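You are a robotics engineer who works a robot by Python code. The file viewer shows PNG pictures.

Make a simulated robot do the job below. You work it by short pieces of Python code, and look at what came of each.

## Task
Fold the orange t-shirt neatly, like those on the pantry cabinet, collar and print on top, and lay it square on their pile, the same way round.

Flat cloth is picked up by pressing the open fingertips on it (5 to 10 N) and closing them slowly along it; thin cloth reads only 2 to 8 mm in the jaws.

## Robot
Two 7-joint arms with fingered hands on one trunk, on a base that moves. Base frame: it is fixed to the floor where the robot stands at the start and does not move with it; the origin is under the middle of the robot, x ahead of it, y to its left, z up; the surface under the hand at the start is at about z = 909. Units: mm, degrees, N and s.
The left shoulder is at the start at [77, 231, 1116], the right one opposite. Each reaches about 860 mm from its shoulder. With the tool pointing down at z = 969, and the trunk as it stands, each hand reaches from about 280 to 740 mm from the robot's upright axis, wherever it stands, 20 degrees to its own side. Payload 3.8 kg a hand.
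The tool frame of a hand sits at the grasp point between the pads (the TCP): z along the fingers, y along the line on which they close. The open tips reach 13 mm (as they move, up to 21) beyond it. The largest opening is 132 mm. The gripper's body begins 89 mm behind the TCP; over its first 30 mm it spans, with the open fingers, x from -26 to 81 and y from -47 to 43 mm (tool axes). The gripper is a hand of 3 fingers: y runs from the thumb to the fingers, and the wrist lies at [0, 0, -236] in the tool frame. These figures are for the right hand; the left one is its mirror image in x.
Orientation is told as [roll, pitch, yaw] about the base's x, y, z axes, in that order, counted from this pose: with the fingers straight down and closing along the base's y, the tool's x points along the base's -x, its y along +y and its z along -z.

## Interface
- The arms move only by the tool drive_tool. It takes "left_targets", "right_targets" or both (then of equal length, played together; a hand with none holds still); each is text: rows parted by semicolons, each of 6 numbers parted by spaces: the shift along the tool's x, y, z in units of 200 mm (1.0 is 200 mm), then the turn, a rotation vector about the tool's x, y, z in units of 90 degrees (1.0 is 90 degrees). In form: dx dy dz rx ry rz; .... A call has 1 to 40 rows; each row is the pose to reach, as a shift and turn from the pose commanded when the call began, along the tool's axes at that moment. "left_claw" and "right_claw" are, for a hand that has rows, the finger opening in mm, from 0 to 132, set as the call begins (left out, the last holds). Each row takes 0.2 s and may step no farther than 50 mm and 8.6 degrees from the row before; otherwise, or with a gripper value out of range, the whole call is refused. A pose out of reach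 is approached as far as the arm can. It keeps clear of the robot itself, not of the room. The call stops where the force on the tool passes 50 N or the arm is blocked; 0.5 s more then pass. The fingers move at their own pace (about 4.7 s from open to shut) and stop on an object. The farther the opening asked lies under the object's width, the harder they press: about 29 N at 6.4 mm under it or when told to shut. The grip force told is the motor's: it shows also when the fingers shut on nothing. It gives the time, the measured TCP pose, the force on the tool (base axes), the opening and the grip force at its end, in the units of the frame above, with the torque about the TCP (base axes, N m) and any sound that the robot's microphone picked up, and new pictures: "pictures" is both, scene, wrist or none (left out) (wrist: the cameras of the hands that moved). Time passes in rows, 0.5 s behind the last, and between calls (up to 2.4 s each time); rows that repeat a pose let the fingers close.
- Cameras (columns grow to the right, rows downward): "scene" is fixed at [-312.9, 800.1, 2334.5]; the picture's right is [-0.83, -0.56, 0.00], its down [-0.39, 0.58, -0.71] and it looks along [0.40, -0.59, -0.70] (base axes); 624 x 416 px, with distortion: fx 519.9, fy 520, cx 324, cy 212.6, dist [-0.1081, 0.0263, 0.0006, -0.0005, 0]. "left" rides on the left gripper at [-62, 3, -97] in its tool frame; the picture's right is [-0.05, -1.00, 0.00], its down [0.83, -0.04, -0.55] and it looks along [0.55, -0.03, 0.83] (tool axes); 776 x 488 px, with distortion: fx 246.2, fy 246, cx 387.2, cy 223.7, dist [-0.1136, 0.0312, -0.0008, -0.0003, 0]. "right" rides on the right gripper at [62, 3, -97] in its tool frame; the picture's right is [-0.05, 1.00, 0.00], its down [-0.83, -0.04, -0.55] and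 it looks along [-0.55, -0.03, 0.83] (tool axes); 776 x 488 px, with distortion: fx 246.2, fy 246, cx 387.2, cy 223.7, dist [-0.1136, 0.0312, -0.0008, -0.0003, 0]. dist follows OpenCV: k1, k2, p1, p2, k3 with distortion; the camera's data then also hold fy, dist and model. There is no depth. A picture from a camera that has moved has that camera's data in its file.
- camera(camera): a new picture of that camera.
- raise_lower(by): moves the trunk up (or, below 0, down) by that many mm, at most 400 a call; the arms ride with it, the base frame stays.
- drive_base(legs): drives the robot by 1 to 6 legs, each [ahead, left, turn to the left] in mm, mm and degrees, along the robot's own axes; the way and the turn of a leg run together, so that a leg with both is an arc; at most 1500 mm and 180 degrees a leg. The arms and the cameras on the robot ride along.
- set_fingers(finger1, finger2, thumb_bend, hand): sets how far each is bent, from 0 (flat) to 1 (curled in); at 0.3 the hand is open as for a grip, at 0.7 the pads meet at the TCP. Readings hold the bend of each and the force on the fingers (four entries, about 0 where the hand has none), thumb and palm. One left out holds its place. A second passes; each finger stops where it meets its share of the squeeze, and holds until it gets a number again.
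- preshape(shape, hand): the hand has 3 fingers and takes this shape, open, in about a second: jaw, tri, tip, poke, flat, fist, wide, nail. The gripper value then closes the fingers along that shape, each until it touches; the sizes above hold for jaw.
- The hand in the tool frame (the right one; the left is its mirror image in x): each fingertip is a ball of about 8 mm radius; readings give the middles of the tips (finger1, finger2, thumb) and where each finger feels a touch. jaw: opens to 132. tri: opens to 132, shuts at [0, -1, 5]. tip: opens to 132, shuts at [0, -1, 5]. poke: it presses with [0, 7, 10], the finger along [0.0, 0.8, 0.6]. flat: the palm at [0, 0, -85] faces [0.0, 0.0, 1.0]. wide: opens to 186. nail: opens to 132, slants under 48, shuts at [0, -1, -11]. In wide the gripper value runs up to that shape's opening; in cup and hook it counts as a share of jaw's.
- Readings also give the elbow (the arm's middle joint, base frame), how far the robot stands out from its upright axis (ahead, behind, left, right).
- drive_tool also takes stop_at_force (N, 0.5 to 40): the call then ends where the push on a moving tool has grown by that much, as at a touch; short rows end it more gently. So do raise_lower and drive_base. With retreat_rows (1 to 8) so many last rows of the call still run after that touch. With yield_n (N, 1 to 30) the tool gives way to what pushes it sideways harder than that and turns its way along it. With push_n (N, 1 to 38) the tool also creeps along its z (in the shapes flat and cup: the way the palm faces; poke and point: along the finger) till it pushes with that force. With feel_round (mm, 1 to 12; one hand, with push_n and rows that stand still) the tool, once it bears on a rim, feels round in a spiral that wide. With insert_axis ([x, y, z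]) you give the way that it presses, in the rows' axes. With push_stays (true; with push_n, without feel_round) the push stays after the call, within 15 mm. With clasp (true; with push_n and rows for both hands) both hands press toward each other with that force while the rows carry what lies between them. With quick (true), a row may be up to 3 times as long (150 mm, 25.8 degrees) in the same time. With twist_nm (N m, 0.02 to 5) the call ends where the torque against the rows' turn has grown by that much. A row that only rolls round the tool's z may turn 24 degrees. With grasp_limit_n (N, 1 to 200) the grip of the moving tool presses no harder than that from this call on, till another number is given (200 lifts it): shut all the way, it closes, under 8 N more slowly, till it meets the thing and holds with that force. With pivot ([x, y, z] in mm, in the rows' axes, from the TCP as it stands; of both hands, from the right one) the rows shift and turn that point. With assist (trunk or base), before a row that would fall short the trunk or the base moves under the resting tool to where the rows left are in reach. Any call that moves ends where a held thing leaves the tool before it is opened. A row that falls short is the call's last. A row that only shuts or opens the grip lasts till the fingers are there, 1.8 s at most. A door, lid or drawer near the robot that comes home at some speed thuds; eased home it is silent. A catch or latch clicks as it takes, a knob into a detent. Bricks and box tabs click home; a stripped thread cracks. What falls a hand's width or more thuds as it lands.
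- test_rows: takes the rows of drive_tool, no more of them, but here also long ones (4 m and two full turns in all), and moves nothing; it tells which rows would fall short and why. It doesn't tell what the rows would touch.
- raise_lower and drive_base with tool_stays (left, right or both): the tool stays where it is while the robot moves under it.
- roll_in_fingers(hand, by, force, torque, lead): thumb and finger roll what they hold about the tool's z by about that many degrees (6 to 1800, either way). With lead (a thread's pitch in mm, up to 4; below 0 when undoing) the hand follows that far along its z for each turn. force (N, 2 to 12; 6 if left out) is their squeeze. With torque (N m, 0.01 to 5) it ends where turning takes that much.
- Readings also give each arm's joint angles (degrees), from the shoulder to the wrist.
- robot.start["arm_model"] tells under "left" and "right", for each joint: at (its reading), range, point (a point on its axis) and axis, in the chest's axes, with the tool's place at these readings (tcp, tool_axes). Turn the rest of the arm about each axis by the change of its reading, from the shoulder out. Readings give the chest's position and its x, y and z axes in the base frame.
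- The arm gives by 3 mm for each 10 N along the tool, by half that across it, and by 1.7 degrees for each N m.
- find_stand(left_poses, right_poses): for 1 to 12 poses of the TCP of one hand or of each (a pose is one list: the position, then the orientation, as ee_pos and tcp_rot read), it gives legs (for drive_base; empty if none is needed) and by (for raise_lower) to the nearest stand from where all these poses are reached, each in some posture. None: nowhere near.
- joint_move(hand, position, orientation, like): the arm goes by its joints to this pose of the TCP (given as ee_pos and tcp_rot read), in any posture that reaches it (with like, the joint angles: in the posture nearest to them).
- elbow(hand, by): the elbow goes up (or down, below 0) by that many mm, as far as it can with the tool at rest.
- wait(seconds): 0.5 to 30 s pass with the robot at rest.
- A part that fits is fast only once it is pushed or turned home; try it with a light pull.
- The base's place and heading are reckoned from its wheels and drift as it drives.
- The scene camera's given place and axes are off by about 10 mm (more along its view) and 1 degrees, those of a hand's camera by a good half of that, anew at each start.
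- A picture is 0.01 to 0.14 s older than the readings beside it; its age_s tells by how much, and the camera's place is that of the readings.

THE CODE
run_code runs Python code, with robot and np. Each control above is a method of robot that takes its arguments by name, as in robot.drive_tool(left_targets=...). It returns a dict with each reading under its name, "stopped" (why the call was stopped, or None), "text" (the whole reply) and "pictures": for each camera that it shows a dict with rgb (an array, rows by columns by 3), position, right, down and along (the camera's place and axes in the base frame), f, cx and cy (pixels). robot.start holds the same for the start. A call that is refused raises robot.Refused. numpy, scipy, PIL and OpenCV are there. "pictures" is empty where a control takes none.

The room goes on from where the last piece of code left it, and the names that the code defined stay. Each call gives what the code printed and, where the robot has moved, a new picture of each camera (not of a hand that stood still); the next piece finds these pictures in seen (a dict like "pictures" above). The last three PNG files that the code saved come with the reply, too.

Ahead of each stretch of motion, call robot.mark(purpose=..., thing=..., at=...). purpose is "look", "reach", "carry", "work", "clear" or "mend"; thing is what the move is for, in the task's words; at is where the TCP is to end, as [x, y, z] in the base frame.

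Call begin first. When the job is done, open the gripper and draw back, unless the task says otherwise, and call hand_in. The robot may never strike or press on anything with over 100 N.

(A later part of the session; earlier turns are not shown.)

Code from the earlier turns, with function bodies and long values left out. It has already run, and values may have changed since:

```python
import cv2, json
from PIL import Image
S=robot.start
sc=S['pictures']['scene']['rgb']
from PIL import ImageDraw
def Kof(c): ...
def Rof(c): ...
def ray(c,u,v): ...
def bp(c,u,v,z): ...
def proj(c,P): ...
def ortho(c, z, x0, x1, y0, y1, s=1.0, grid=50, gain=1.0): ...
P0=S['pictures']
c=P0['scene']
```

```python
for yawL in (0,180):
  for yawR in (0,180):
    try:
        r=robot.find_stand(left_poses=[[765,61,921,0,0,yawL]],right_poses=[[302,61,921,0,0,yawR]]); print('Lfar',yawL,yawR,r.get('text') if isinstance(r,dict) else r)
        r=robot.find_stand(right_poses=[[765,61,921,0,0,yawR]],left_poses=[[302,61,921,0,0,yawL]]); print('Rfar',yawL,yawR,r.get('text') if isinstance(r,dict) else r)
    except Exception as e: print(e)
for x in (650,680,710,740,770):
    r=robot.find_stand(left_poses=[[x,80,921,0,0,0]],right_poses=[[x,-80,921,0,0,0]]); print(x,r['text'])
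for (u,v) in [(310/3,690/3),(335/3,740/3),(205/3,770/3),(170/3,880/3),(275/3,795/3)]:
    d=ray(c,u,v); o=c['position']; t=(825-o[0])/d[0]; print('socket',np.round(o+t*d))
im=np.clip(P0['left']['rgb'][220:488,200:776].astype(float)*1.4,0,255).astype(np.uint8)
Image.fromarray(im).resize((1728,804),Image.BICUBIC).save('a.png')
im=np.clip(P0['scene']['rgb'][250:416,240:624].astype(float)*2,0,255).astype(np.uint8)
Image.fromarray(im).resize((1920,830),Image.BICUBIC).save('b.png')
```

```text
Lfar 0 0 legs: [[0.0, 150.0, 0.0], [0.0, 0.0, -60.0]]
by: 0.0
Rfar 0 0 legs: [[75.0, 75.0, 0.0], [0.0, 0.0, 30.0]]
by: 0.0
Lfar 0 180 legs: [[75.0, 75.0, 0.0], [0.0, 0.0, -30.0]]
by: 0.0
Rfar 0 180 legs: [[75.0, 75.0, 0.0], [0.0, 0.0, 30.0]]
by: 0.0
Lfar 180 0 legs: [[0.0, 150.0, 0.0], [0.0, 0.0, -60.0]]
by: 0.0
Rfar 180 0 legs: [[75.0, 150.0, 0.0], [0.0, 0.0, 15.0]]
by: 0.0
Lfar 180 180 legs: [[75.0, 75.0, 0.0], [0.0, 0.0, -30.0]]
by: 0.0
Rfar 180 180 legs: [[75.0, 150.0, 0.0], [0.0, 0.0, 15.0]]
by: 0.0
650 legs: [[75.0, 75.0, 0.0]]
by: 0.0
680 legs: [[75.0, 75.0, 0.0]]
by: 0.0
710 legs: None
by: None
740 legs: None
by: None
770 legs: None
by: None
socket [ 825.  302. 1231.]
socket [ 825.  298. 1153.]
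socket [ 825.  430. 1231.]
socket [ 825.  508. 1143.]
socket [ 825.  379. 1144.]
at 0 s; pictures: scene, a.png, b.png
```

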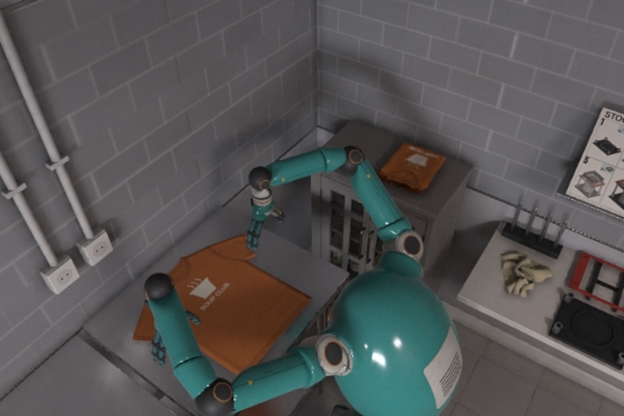

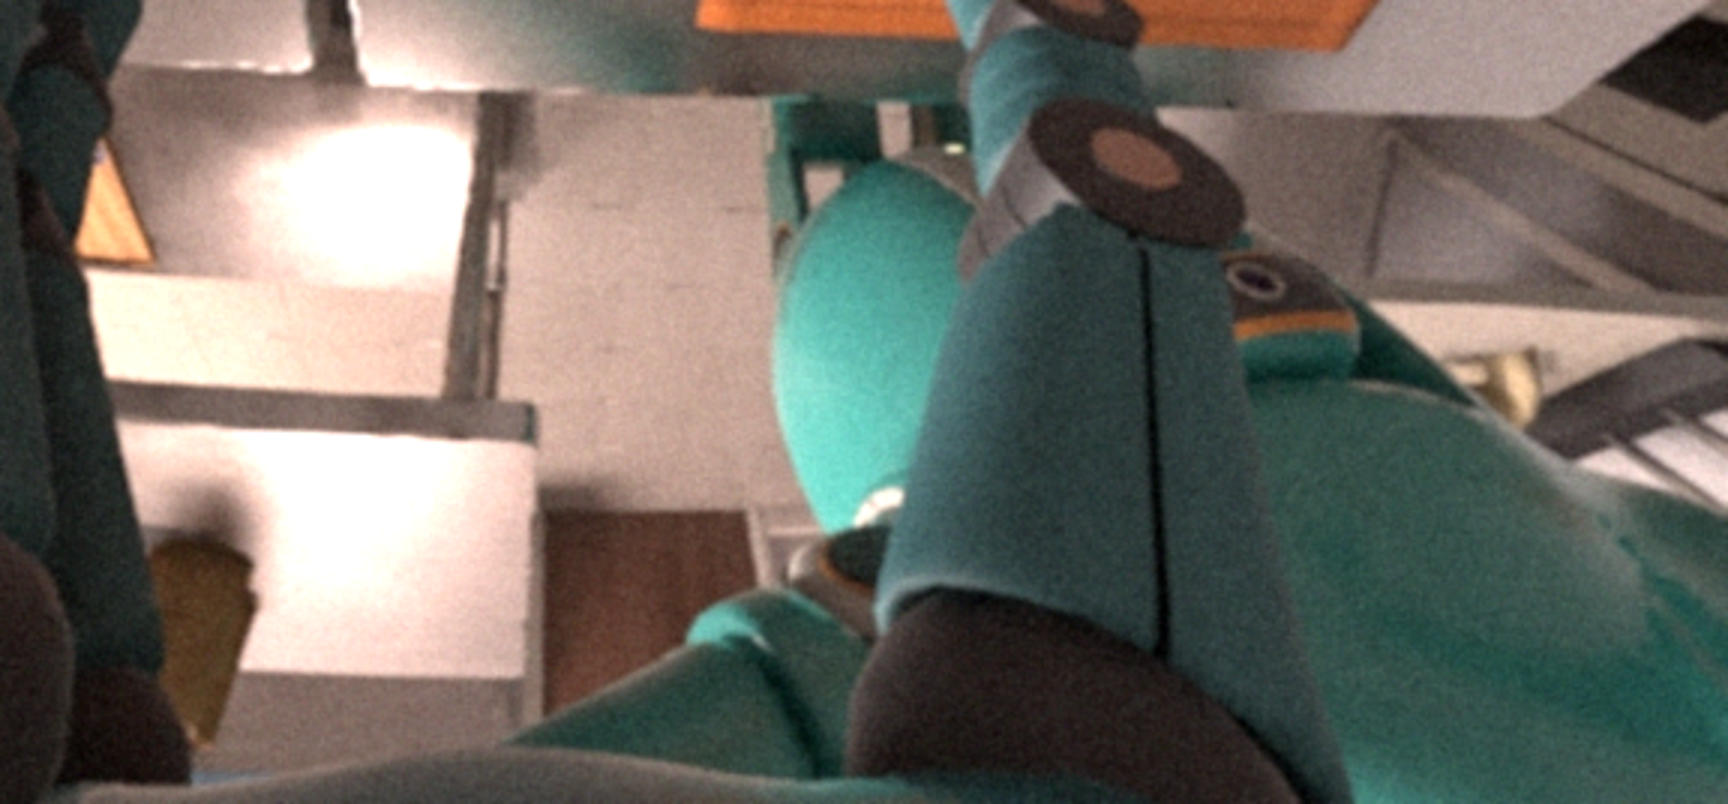

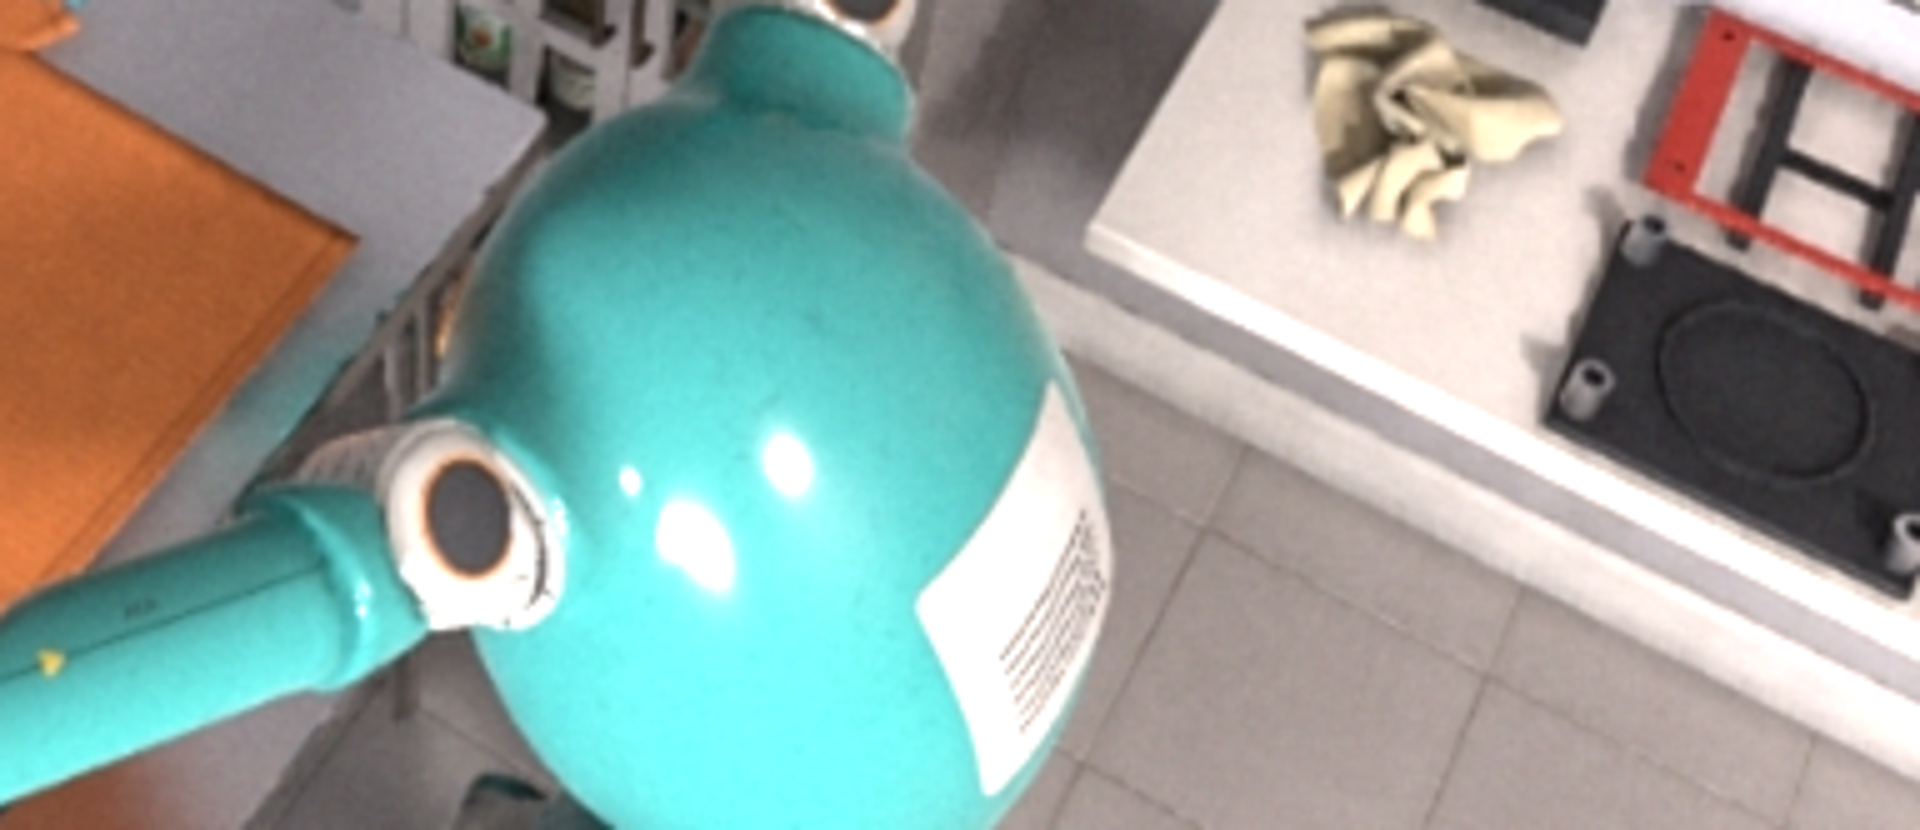

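```python
cl=P0['left']; cr=P0['right']
print('back-left table', [np.round(bp(cl,u,v,z)) for z in (750,909) for u,v in [(378,366),(377,445),(240,360)]])
print('leg foot', np.round(bp(cl,200+490/3,220+100/3,0)),np.round(bp(cl,200+500/3,220+205/3,0)))
print('base', [np.round(bp(cl,u,v,z)) for z in (100,250) for u,v in [(457,254),(458,290)]])
print('cabinet foot', [np.round(bp(cl,200+1395/3,220+135/3,0))],[np.round(bp(cl,200+1375/3,220+275/3,0))])
print('cab foot right cam',np.round(bp(cr,262,170,0)),np.round(bp(cr,222,182,0)))
print('bench', [np.round(bp(c,u/3,v/3,z)) for z in (750,800,900) for u,v in [(1375,888),(1508,662),(1872,1130)]])
print('scene base bit',[np.round(bp(c,1020/3,1225/3,z)) for z in (100,250)])
print('leg',np.round(bp(c,240+402/5,250+718/5,0)),np.round(bp(c,240+402/5,250+718/5,200)))
ortho(cl,0,-900,700,-900,900,0.7,grid=100,gain=1.3).save('a.png')
ortho(c,0,-900,700,-1000,800,0.7,grid=100,gain=2).save('b.png')
```

```text
back-left table [array([-491.,  398.,  750.]), array([-1740.,   364.,   750.]), array([-518.,  957.,  750.]), array([-150.,  405.,  909.]), array([-965.,  382.,  909.]), array([-168.,  769.,  909.])]
leg foot [-562.  516.    0.] [-897.  492.    0.]
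base [array([-448.,  -50.,  100.]), array([-766., -130.,  100.]), array([-321.,   13.,  250.]), array([-596.,  -56.,  250.])]
cabinet foot [array([ -572., -1724.,     0.])] [array([-1128., -2103.,     0.])]
cab foot right cam [ 846. -726.    0.] [ 898. -983.    0.]
bench [array([ -74., -451.,  750.]), array([ -71., -933.,  750.]), array([-698., -453.,  750.]), array([ -81., -411.,  800.]), array([ -78., -878.,  800.]), array([-686., -414.,  800.]), array([ -97., -332.,  900.]), array([ -94., -769.,  900.]), array([-662., -334.,  900.])]
scene base bit [array([206., -89., 100.]), array([172., -29., 250.])]
leg [ 348. -138.    0.] [291. -58. 200.]
at 0 s; pictures: a.png, b.png
```

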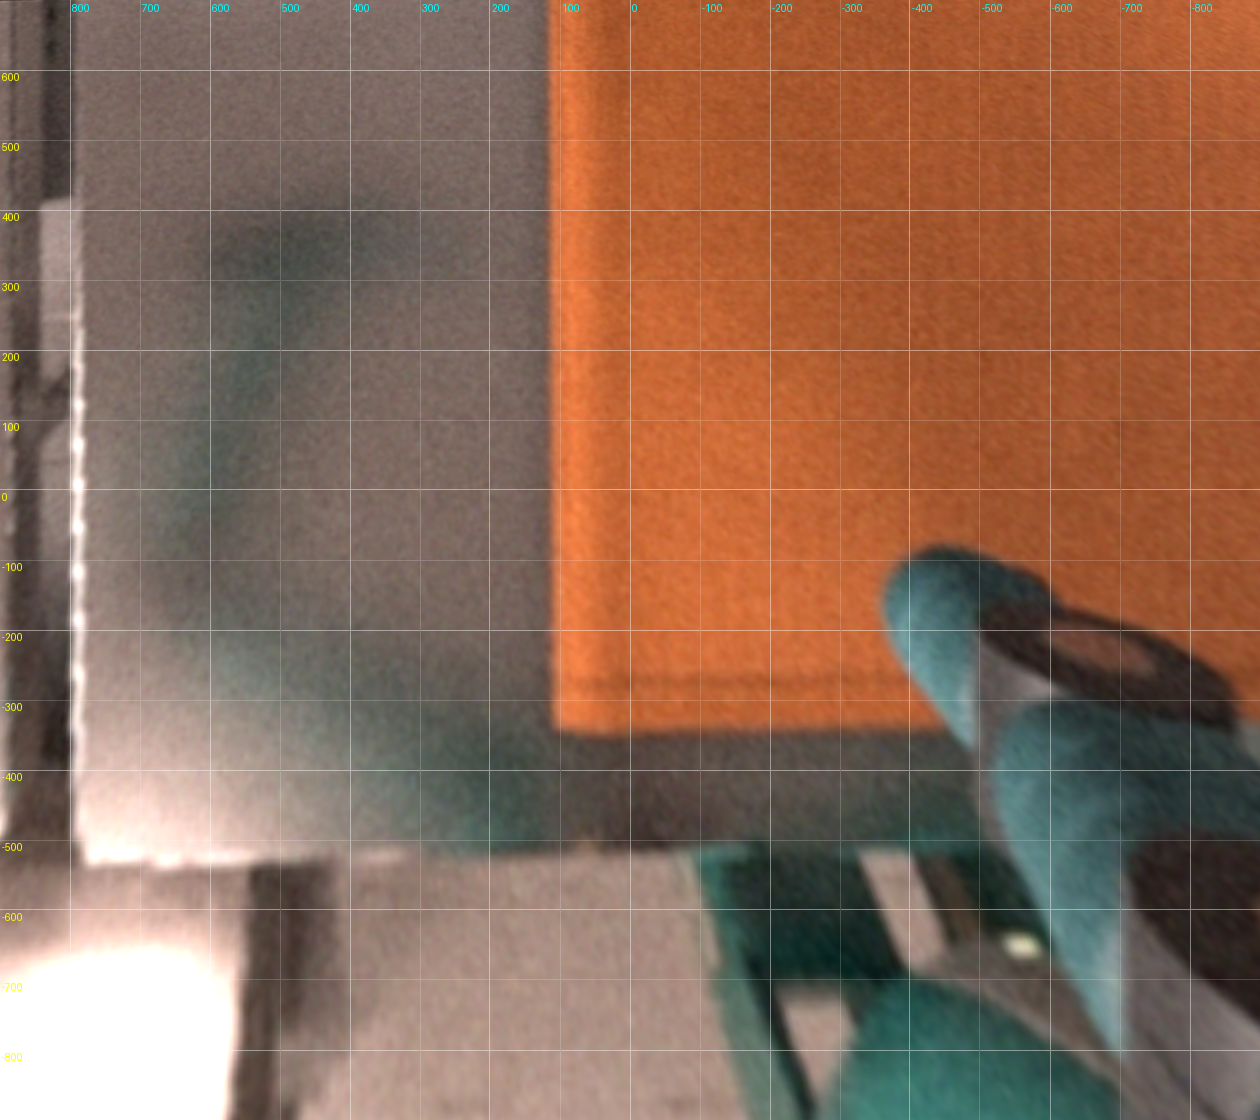

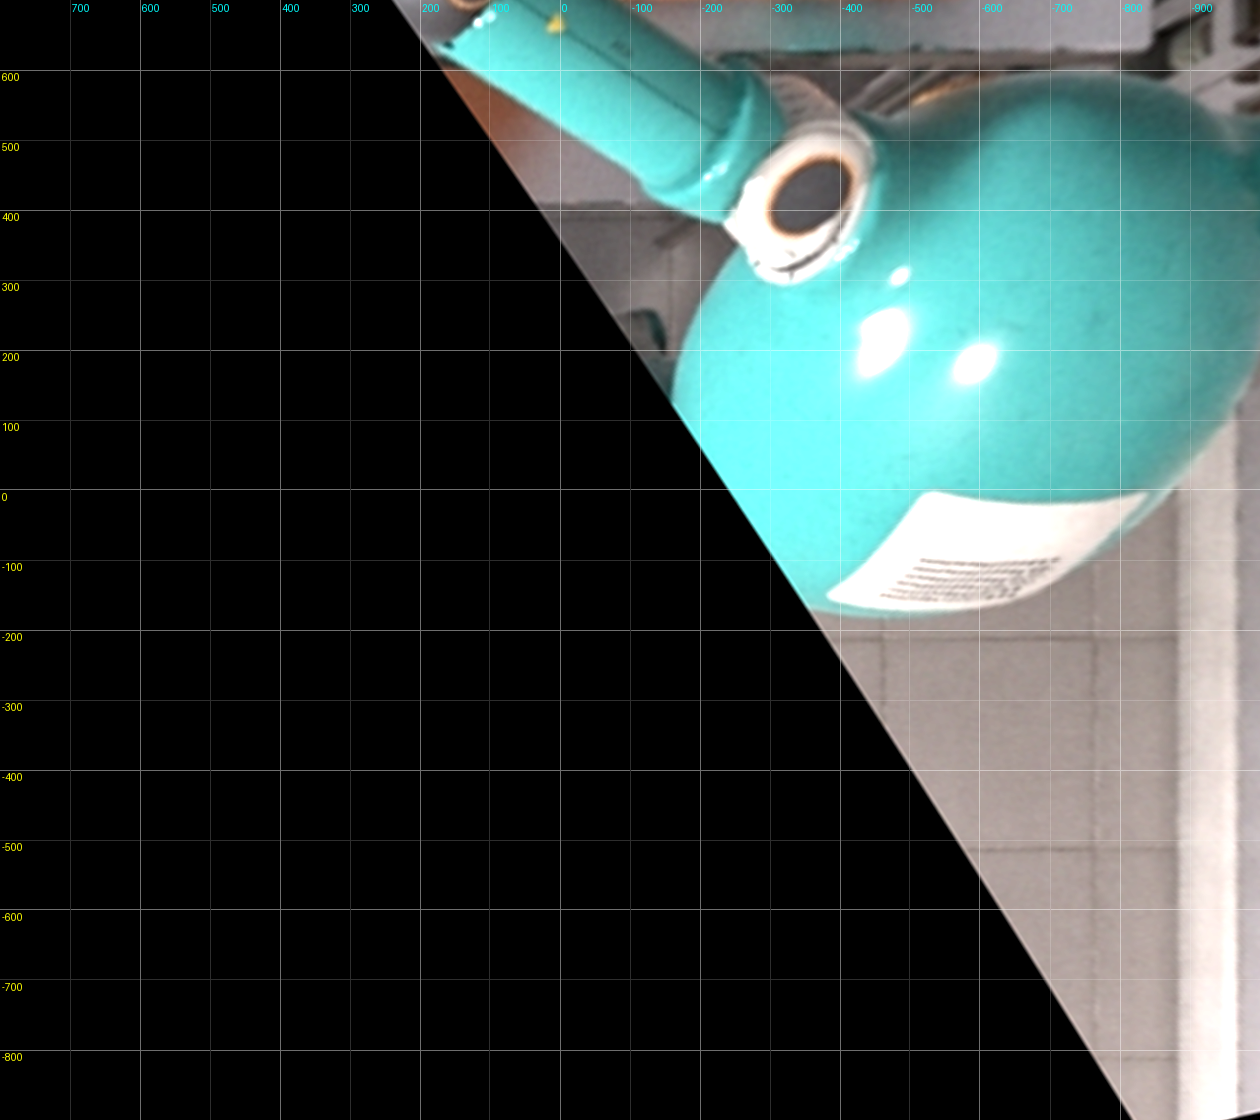

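```python
from scipy.spatial.transform import Rotation as Rot, Slerp
R0=np.diag([-1.,1,-1])
def RPY(r,p,y): return Rot.from_euler('xyz',[r,p,y],degrees=True).as_matrix()@R0
def toRPY(R): return Rot.from_matrix(R@R0).as_euler('xyz',degrees=True)
def Rz(a): return Rot.from_euler('z',a,degrees=True).as_matrix()
def Ry(a): return Rot.from_euler('y',a,degrees=True).as_matrix()
def Rx(a): return Rot.from_euler('x',a,degrees=True).as_matrix()
ST=dict(S)
def upd(r):
    global ST
    for k,v in r.items():
        if k not in('pictures','text'): ST[k]=v
    return r
def cur(h): return np.array(ST[h+'_ee_pos'],float),RPY(*ST[h+'_tcp_rot'])
def rows(h,poses,frm=None):
    p0,Q0=frm if frm is not None else cur(h); out=[]
    for p,Q in poses:
        d=Q0.T@(np.array(p,float)-p0)/200; rv=Rot.from_matrix(Q0.T@Q).as_rotvec(degrees=True)/90
        out.append(' '.join(f'{v:.5f}' for v in [*d,*rv]))
    return '; '.join(out)
def asif(pose,stand):
    # pose seen from a hypothetical stand, put in front of the robot as it stands now
    x,y,a=stand; bx,by,ba=ST['robot x, y, heading']
    p,Q=pose; T=Rz(ba-a)
    return T@(np.array(p,float)-[x,y,0])+[bx,by,0],T@Q
def test(L=None,R=None,stand=None):
    kw={}
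    for h,ps in(('left',L),('right',R)):
        if ps is None: continue
        if stand is not None: ps=[asif(p,stand) for p in ps]
        kw[h+'_targets']=rows(h,ps)
    try: return robot.test_rows(**kw)['text']
    except Exception as e: return 'REF '+str(e)
for st in [(0,100,-35),(20,100,-35),(0,100,-45),(30,80,-30),(20,100,-40),(0,60,-35)]:
    L=[([742,56,1000],RPY(0,0,0)),([742,56,925],RPY(0,0,0))]
    R=[([312,56,1000],RPY(0,0,0)),([312,56,925],RPY(0,0,0))]
    print(st,test(L,R,st))
d=ray(cl,630,323); o=cl['position']; print('chest cam',o+d*(0-o[1])/d[1])
```

```text
(0, 100, -35) every row is in reach
left fingertips at the last pose, as now bent (base frame): [[598.0, 459.0, 920.0], [579.0, 445.0, 920.0], [675.0, 331.0, 921.0]]
right fingertips at the last pose, as now bent (base frame): [[228.0, 197.0, 920.0], [247.0, 211.0, 920.0], [324.0, 82.0, 921.0]]
(20, 100, -35) every row is in reach
left fingertips at the last pose, as now bent (base frame): [[582.0, 448.0, 920.0], [562.0, 434.0, 920.0], [658.0, 319.0, 921.0]]
right fingertips at the last pose, as now bent (base frame): [[211.0, 185.0, 920.0], [231.0, 199.0, 920.0], [307.0, 71.0, 921.0]]
(0, 100, -45) every row is in reach
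left fingertips at the last pose, as now bent (base frame): [[509.0, 556.0, 920.0], [493.0, 539.0, 920.0], [607.0, 443.0, 921.0]]
right fingertips at the last pose, as now bent (base frame): [[190.0, 233.0, 920.0], [207.0, 250.0, 920.0], [304.0, 137.0, 921.0]]
(30, 80, -30) every row is in reach
left fingertips at the last pose, as now bent (base frame): [[600.0, 407.0, 920.0], [580.0, 395.0, 920.0], [665.0, 273.0, 921.0]]
right fingertips at the last pose, as now bent (base frame): [[208.0, 178.0, 920.0], [229.0, 190.0, 920.0], [294.0, 56.0, 921.0]]
(20, 100, -40) every row is in reach
left fingertips at the last pose, as now bent (base frame): [[541.0, 497.0, 920.0], [522.0, 481.0, 920.0], [628.0, 375.0, 921.0]]
right fingertips at the last pose, as now bent (base frame): [[194.0, 203.0, 920.0], [212.0, 218.0, 920.0], [300.0, 97.0, 921.0]]
(0, 60, -35) every row is in reach
left fingertips at the last pose, as now bent (base frame): [[575.0, 492.0, 920.0], [556.0, 478.0, 920.0], [652.0, 363.0, 921.0]]
right fingertips at the last pose, as now bent (base frame): [[204.0, 229.0, 920.0], [224.0, 243.0, 920.0], [300.0, 115.0, 921.0]]
chest cam [ 1.73782134e+02 -5.68434189e-14  9.94724086e+02]
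at 0 s; pictures: scene
```

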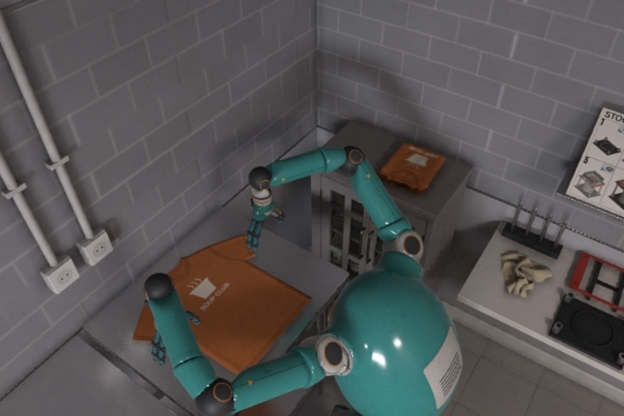

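```python
def show(r,keys=('stopped','robot x, y, heading')):
    upd(r)
    print('t',r.get('time_s'),{k:r.get(k) for k in keys})
    for h in('left','right'):
        print(' ',h,ST[h+'_ee_pos'],ST[h+'_tcp_rot'],'F',ST[h+'_force'],'open',ST[h+'_opening'],'grip',ST[h+'_finger_force'],'ff',ST[h+'_finger forces'],'\n     q',ST[h+'_joint angles'],'elb',ST[h+'_elbow'])
    return r
robot.mark(purpose='reach',thing='orange t-shirt',at=[742,56,930])
r=show(robot.drive_base(legs=[[-16,101,-35]]))
print(r['text'])
```

```text
t 2.1 {'stopped': None, 'robot x, y, heading': [15.0, 103.4, -35.2]}
  left [602.8, 187.8, 1109.1] [0.4, 0.3, -35.1] F [0.0, 0.1, -0.1] open 132.0 grip 0.1 ff [0.0, 0.1, 0.0, 0.0, 0.0, 0.0] 
     q [157.9, 100.2, -107.8, 96.5, -66.3, 109.2, -62.2] elb [453.0, 420.9, 1237.9]
  right [379.7, -212.5, 1111.4] [0.1, 0.0, -35.4] F [0.1, -0.1, 0.9] open 132.0 grip 0.1 ff [0.1, 0.0, 0.0, 0.1, 0.1, 0.1] 
     q [152.8, 49.1, -98.2, 84.0, -50.5, 91.9, 152.4] elb [105.1, -326.9, 1319.1]
time_s: 2.1
left_ee_pos: [602.8, 187.8, 1109.1]
left_tcp_rot: [0.4, 0.3, -35.1]
left_force: [0.0, 0.1, -0.1]
left_moment: [-0.02, 0.0, 0.0]
left_opening: 132.0
left_finger_force: 0.1
left_shape: jaw
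left_bend: [0.3, 0.3, 0.3]
left_finger forces: [0.0, 0.1, 0.0, 0.0, 0.0, 0.0]
left_fingertips: [[-11.5, 73.6, 4.6], [11.8, 73.9, 4.4], [-0.1, -74.7, 4.1]]
left_joint angles: [157.9, 100.2, -107.8, 96.5, -66.3, 109.2, -62.2]
left_elbow: [453.0, 420.9, 1237.9]
right_ee_pos: [379.7, -212.5, 1111.4]
right_tcp_rot: [0.1, 0.0, -35.4]
right_force: [0.1, -0.1, 0.9]
right_moment: [0.01, 0.01, -0.01]
right_opening: 132.0
right_finger_force: 0.1
right_shape: jaw
right_bend: [0.3, 0.3, 0.3]
right_finger forces: [0.1, 0.0, 0.0, 0.1, 0.1, 0.1]
right_fingertips: [[12.9, 74.8, 5.7], [-11.8, 74.1, 5.4], [-0.1, -74.8, 4.4]]
right_joint angles: [152.8, 49.1, -98.2, 84.0, -50.5, 91.9, 152.4]
right_elbow: [105.1, -326.9, 1319.1]
trunk travel left (down, up): [-393.0, 88.0]
robot x, y, heading: [15.0, 103.4, -35.2]
stands out: [530.0, 280.0, 590.0, 370.0]
chest position: [43.6, 78.6, 1093.9]
chest axes: [[0.7401, -0.5274, -0.4173], [0.5805, 0.8143, 0.0004], [0.3396, -0.2425, 0.9088]]
at 2 s; pictures: scene, right, left
```

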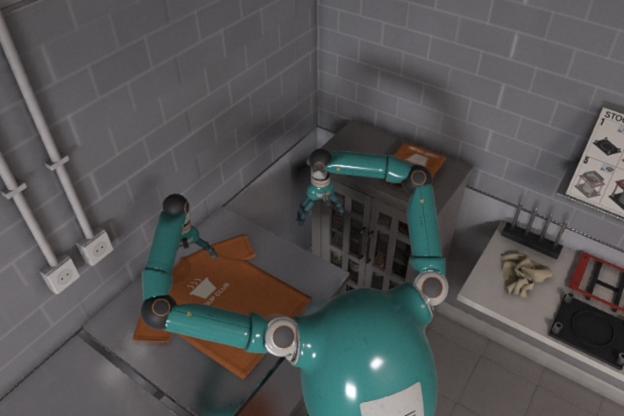

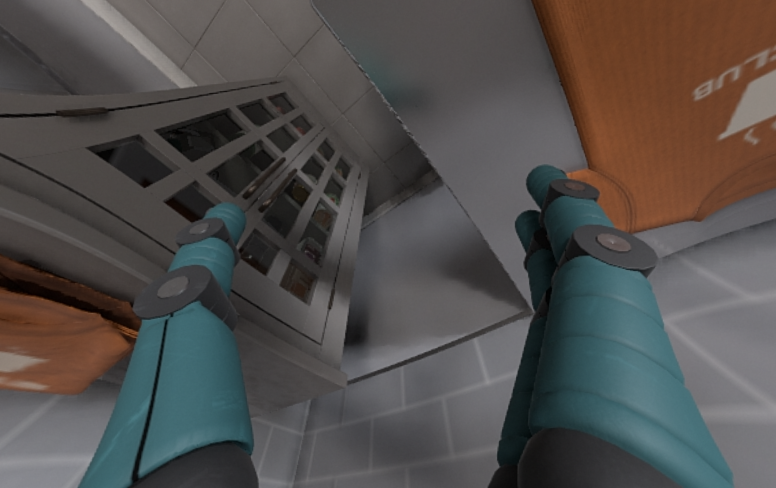

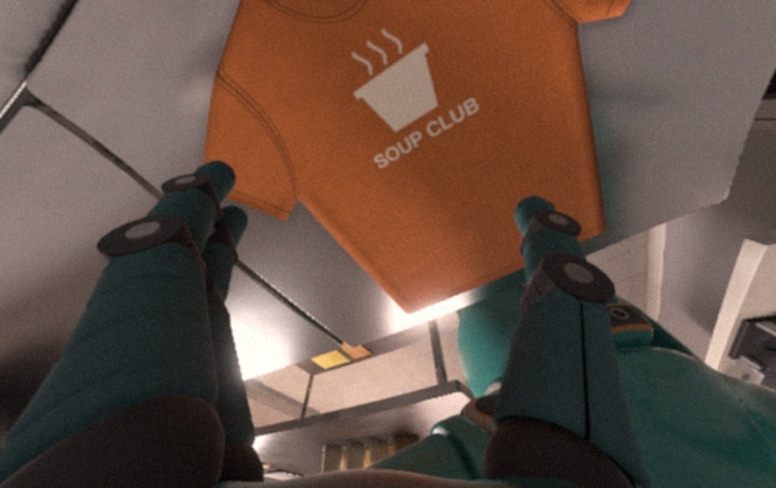

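```python
P1={k:dict(v) for k,v in seen.items()}
ortho(P1['left'],913,200,900,-250,550,1.6,gain=1.3).save('a.png')
ortho(P1['right'],913,200,900,-250,550,1.6,gain=1.3).save('b.png')
im=np.clip(P1['right']['rgb'][200:420,0:360].astype(float)*1.6,0,255).astype(np.uint8)
Image.fromarray(im).resize((1800,1100),Image.BICUBIC).save('c.png')
def tri(obs):
    A=np.zeros((3,3)); b=np.zeros(3)
    for c_,u,v in obs:
        d=ray(c_,u,v); M=np.eye(3)-np.outer(d,d); A+=M; b+=M@np.array(c_['position'])
    X=np.linalg.solve(A,b); return X,[np.round(proj(c_,X)-[u,v],1) for c_,u,v in obs]
```

```text
at 2 s; pictures: a.png, b.png, c.png
```

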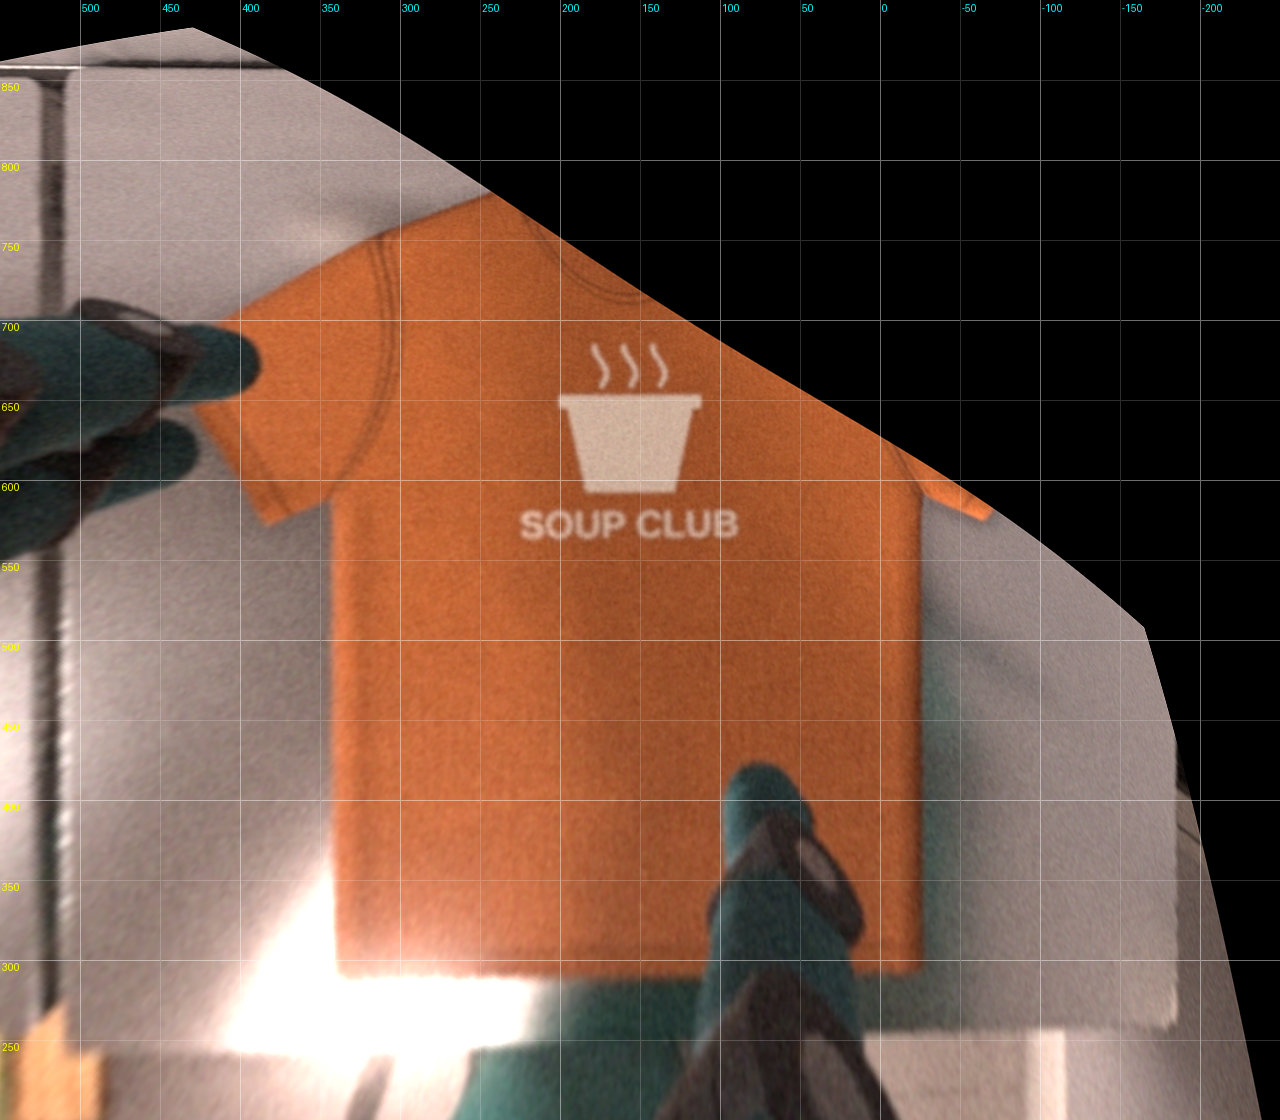

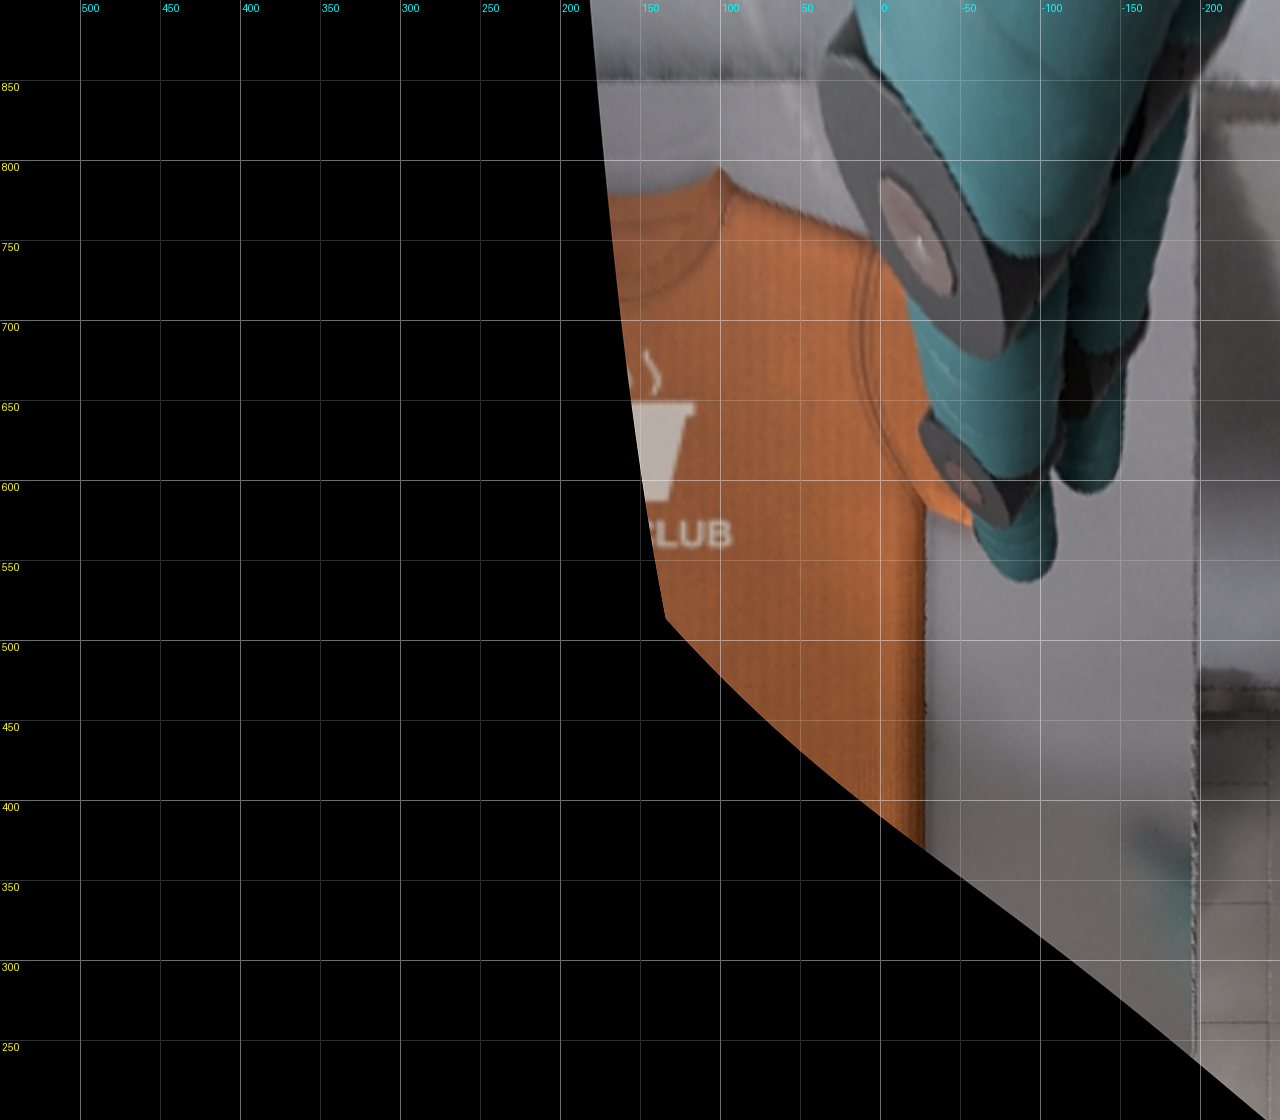

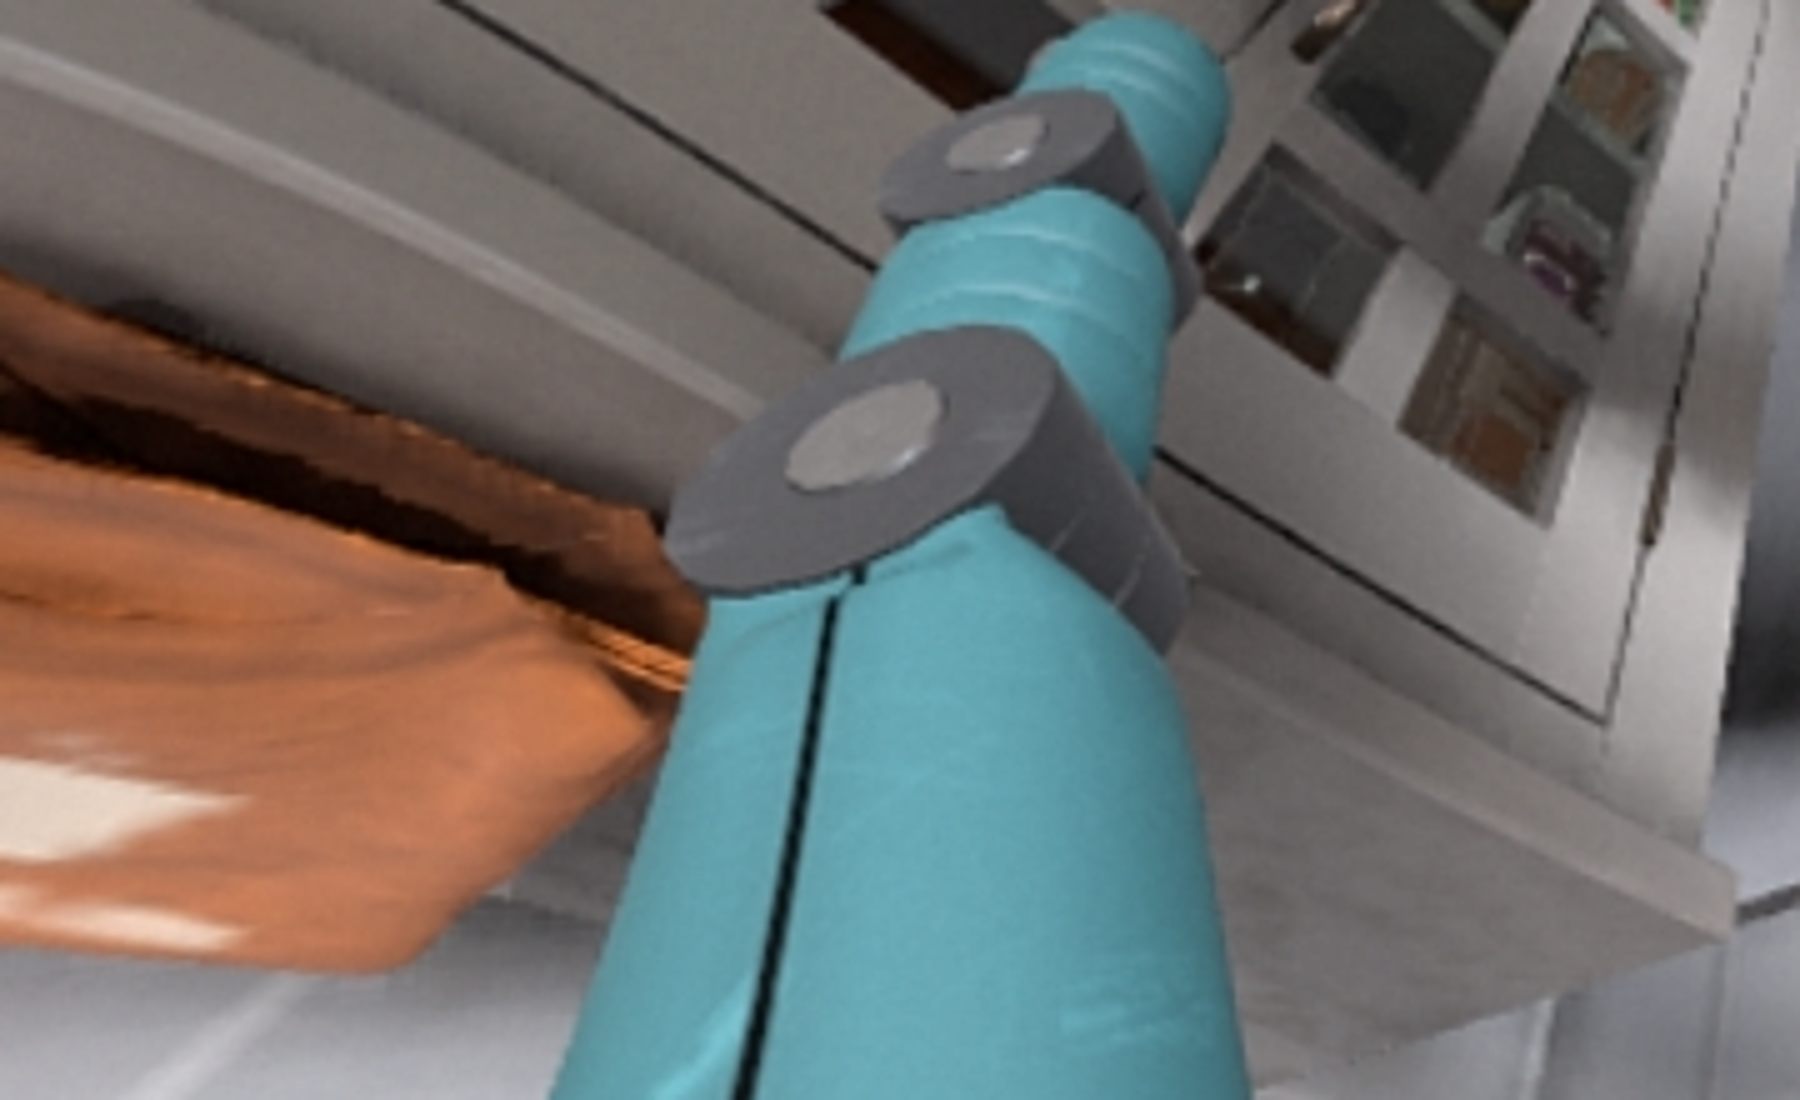

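```python
def interp(a,b,t):
    return (np.array(a[0],float)*(1-t)+np.array(b[0],float)*t, Slerp([0,1],Rot.from_matrix([a[1],b[1]]))(t).as_matrix())
def ease(n,k=0.25):
    # trapezoid profile samples t in (0,1]
    v=np.minimum(1,np.minimum((np.arange(n)+.7)/max(n*k,1e-6),(n-np.arange(n)-.3)/max(n*k,1e-6))); return np.cumsum(v)/v.sum()
def stepmax(h,ps):
    q=[cur(h)]+list(ps)
    return max(np.linalg.norm(np.array(b[0])-a[0]) for a,b in zip(q,q[1:])), max(np.degrees(Rot.from_matrix(a[1].T@b[1]).magnitude()) for a,b in zip(q,q[1:]))
def go(L=None,R=None,lc=None,rc=None,**kw):
    if L is not None: kw['left_targets']=rows('left',L)
    if R is not None: kw['right_targets']=rows('right',R)
    if lc is not None: kw['left_claw']=lc
    if rc is not None: kw['right_claw']=rc
    return show(robot.drive_tool(**kw),keys=('stopped',))
def line(h,tgt,n,frm=None):
    a=frm or cur(h); return [interp(a,tgt,min(1,t)) for t in ease(n)]
L=line('left',([742,59,975],RPY(0,0,0)),12); R=line('right',([313,59,975],RPY(0,0,0)),12)
print(stepmax('left',L),stepmax('right',R)); print(test(L,R))
if 'every row' in test(L,R):
    robot.mark(purpose='reach',thing='orange t-shirt',at=[742,59,930])
    r=go(L,R,72,72)
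```

```text
(np.float64(24.7094684604508), np.float64(3.7345208595437196)) (np.float64(33.0928191051191), np.float64(3.7659719915657695))
every row is in reach
left fingertips at the last pose, as now bent (base frame): [[754.0, 133.0, 970.0], [730.0, 133.0, 970.0], [742.0, -16.0, 971.0]]
right fingertips at the last pose, as now bent (base frame): [[301.0, 133.0, 970.0], [325.0, 133.0, 970.0], [313.0, -16.0, 971.0]]
t 5.0 {'stopped': None}
  left [742.0, 59.3, 974.6] [-0.1, 0.1, 0.0] F [0.1, 0.3, 0.0] open 72.2 grip 0.0 ff [0.0, 0.0, 0.1, 0.1, 0.1, 0.0] 
     q [130.5, 70.4, -109.9, 60.3, -62.8, 86.4, -42.7] elb [521.2, 260.1, 1217.0]
  right [313.3, 59.6, 974.7] [-0.3, 0.1, -0.2] F [0.4, -0.1, 0.2] open 72.4 grip 0.0 ff [0.0, 0.1, 0.0, 0.0, 0.1, 0.0] 
     q [153.0, 20.7, -89.0, 104.0, -55.5, 69.4, 161.6] elb [200.0, -200.1, 1301.9]
at 5 s; pictures: scene, right, left
```

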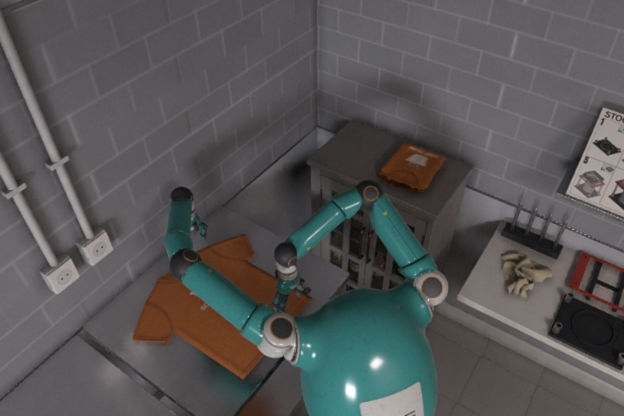

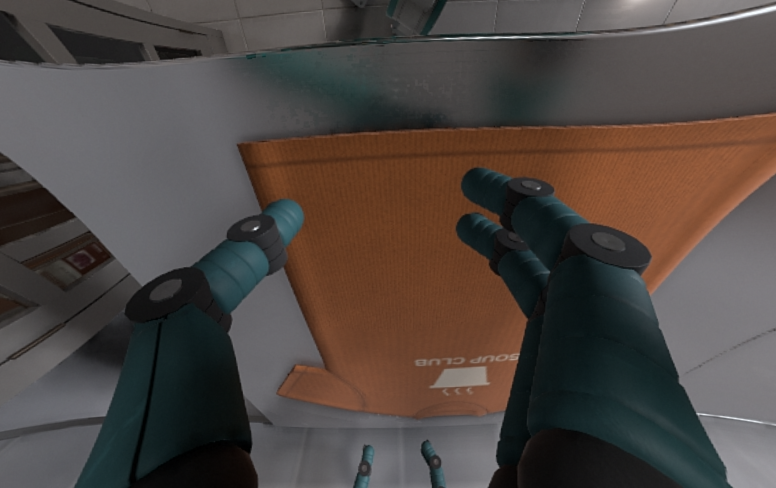

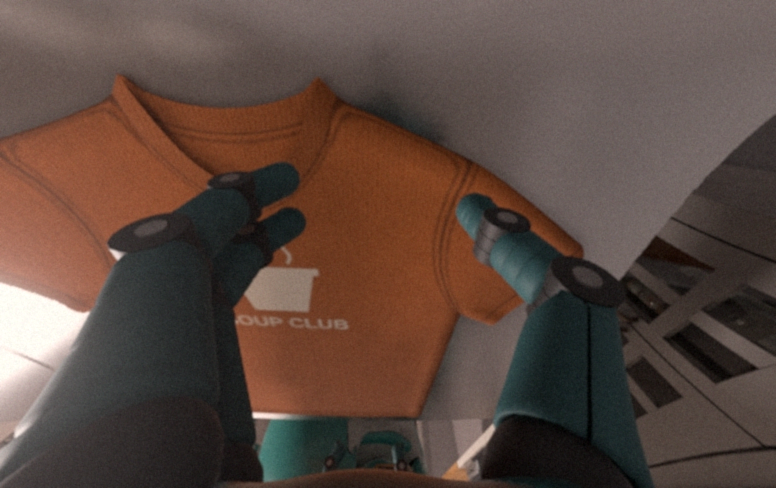

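```python
P2={k:dict(v) for k,v in seen.items()}
def tips(h):
    p,Q=cur(h); return p+np.array(ST[h+'_fingertips'])@Q.T
def orthom(c_,z,x0,x1,y0,y1,s,pts=(),gain=1.3,grid=25):
    I=ortho(c_,z,x0,x1,y0,y1,s,grid=grid,gain=gain); d=ImageDraw.Draw(I)
    for p in pts:
        u=(y1-p[1])*s; v=(x1-p[0])*s; d.ellipse([u-8*s,v-8*s,u+8*s,v+8*s],outline=(0,255,0))
    return I
print(tips('left'),tips('right'),ST['left_fingertips'])
orthom(P2['left'],915,600,875,-150,300,3,tips('left')).save('a.png')
orthom(P2['right'],915,225,450,-100,350,3,tips('right')).save('b.png')
```

```text
[[754.68954951 103.1896357  968.6012325 ]
 [730.69010936 103.29015915 968.94294494]
 [741.9936809   13.79361159 970.97942359]] [[301.44445343 103.71382081 969.29011749]
 [324.84323079 103.33214562 969.25084759]
 [314.13241972  13.97126158 969.93709041]] [[-12.7, 43.9, 5.9], [11.3, 44.0, 5.6], [0.0, -45.5, 3.7]]
at 5 s; pictures: a.png, b.png
```

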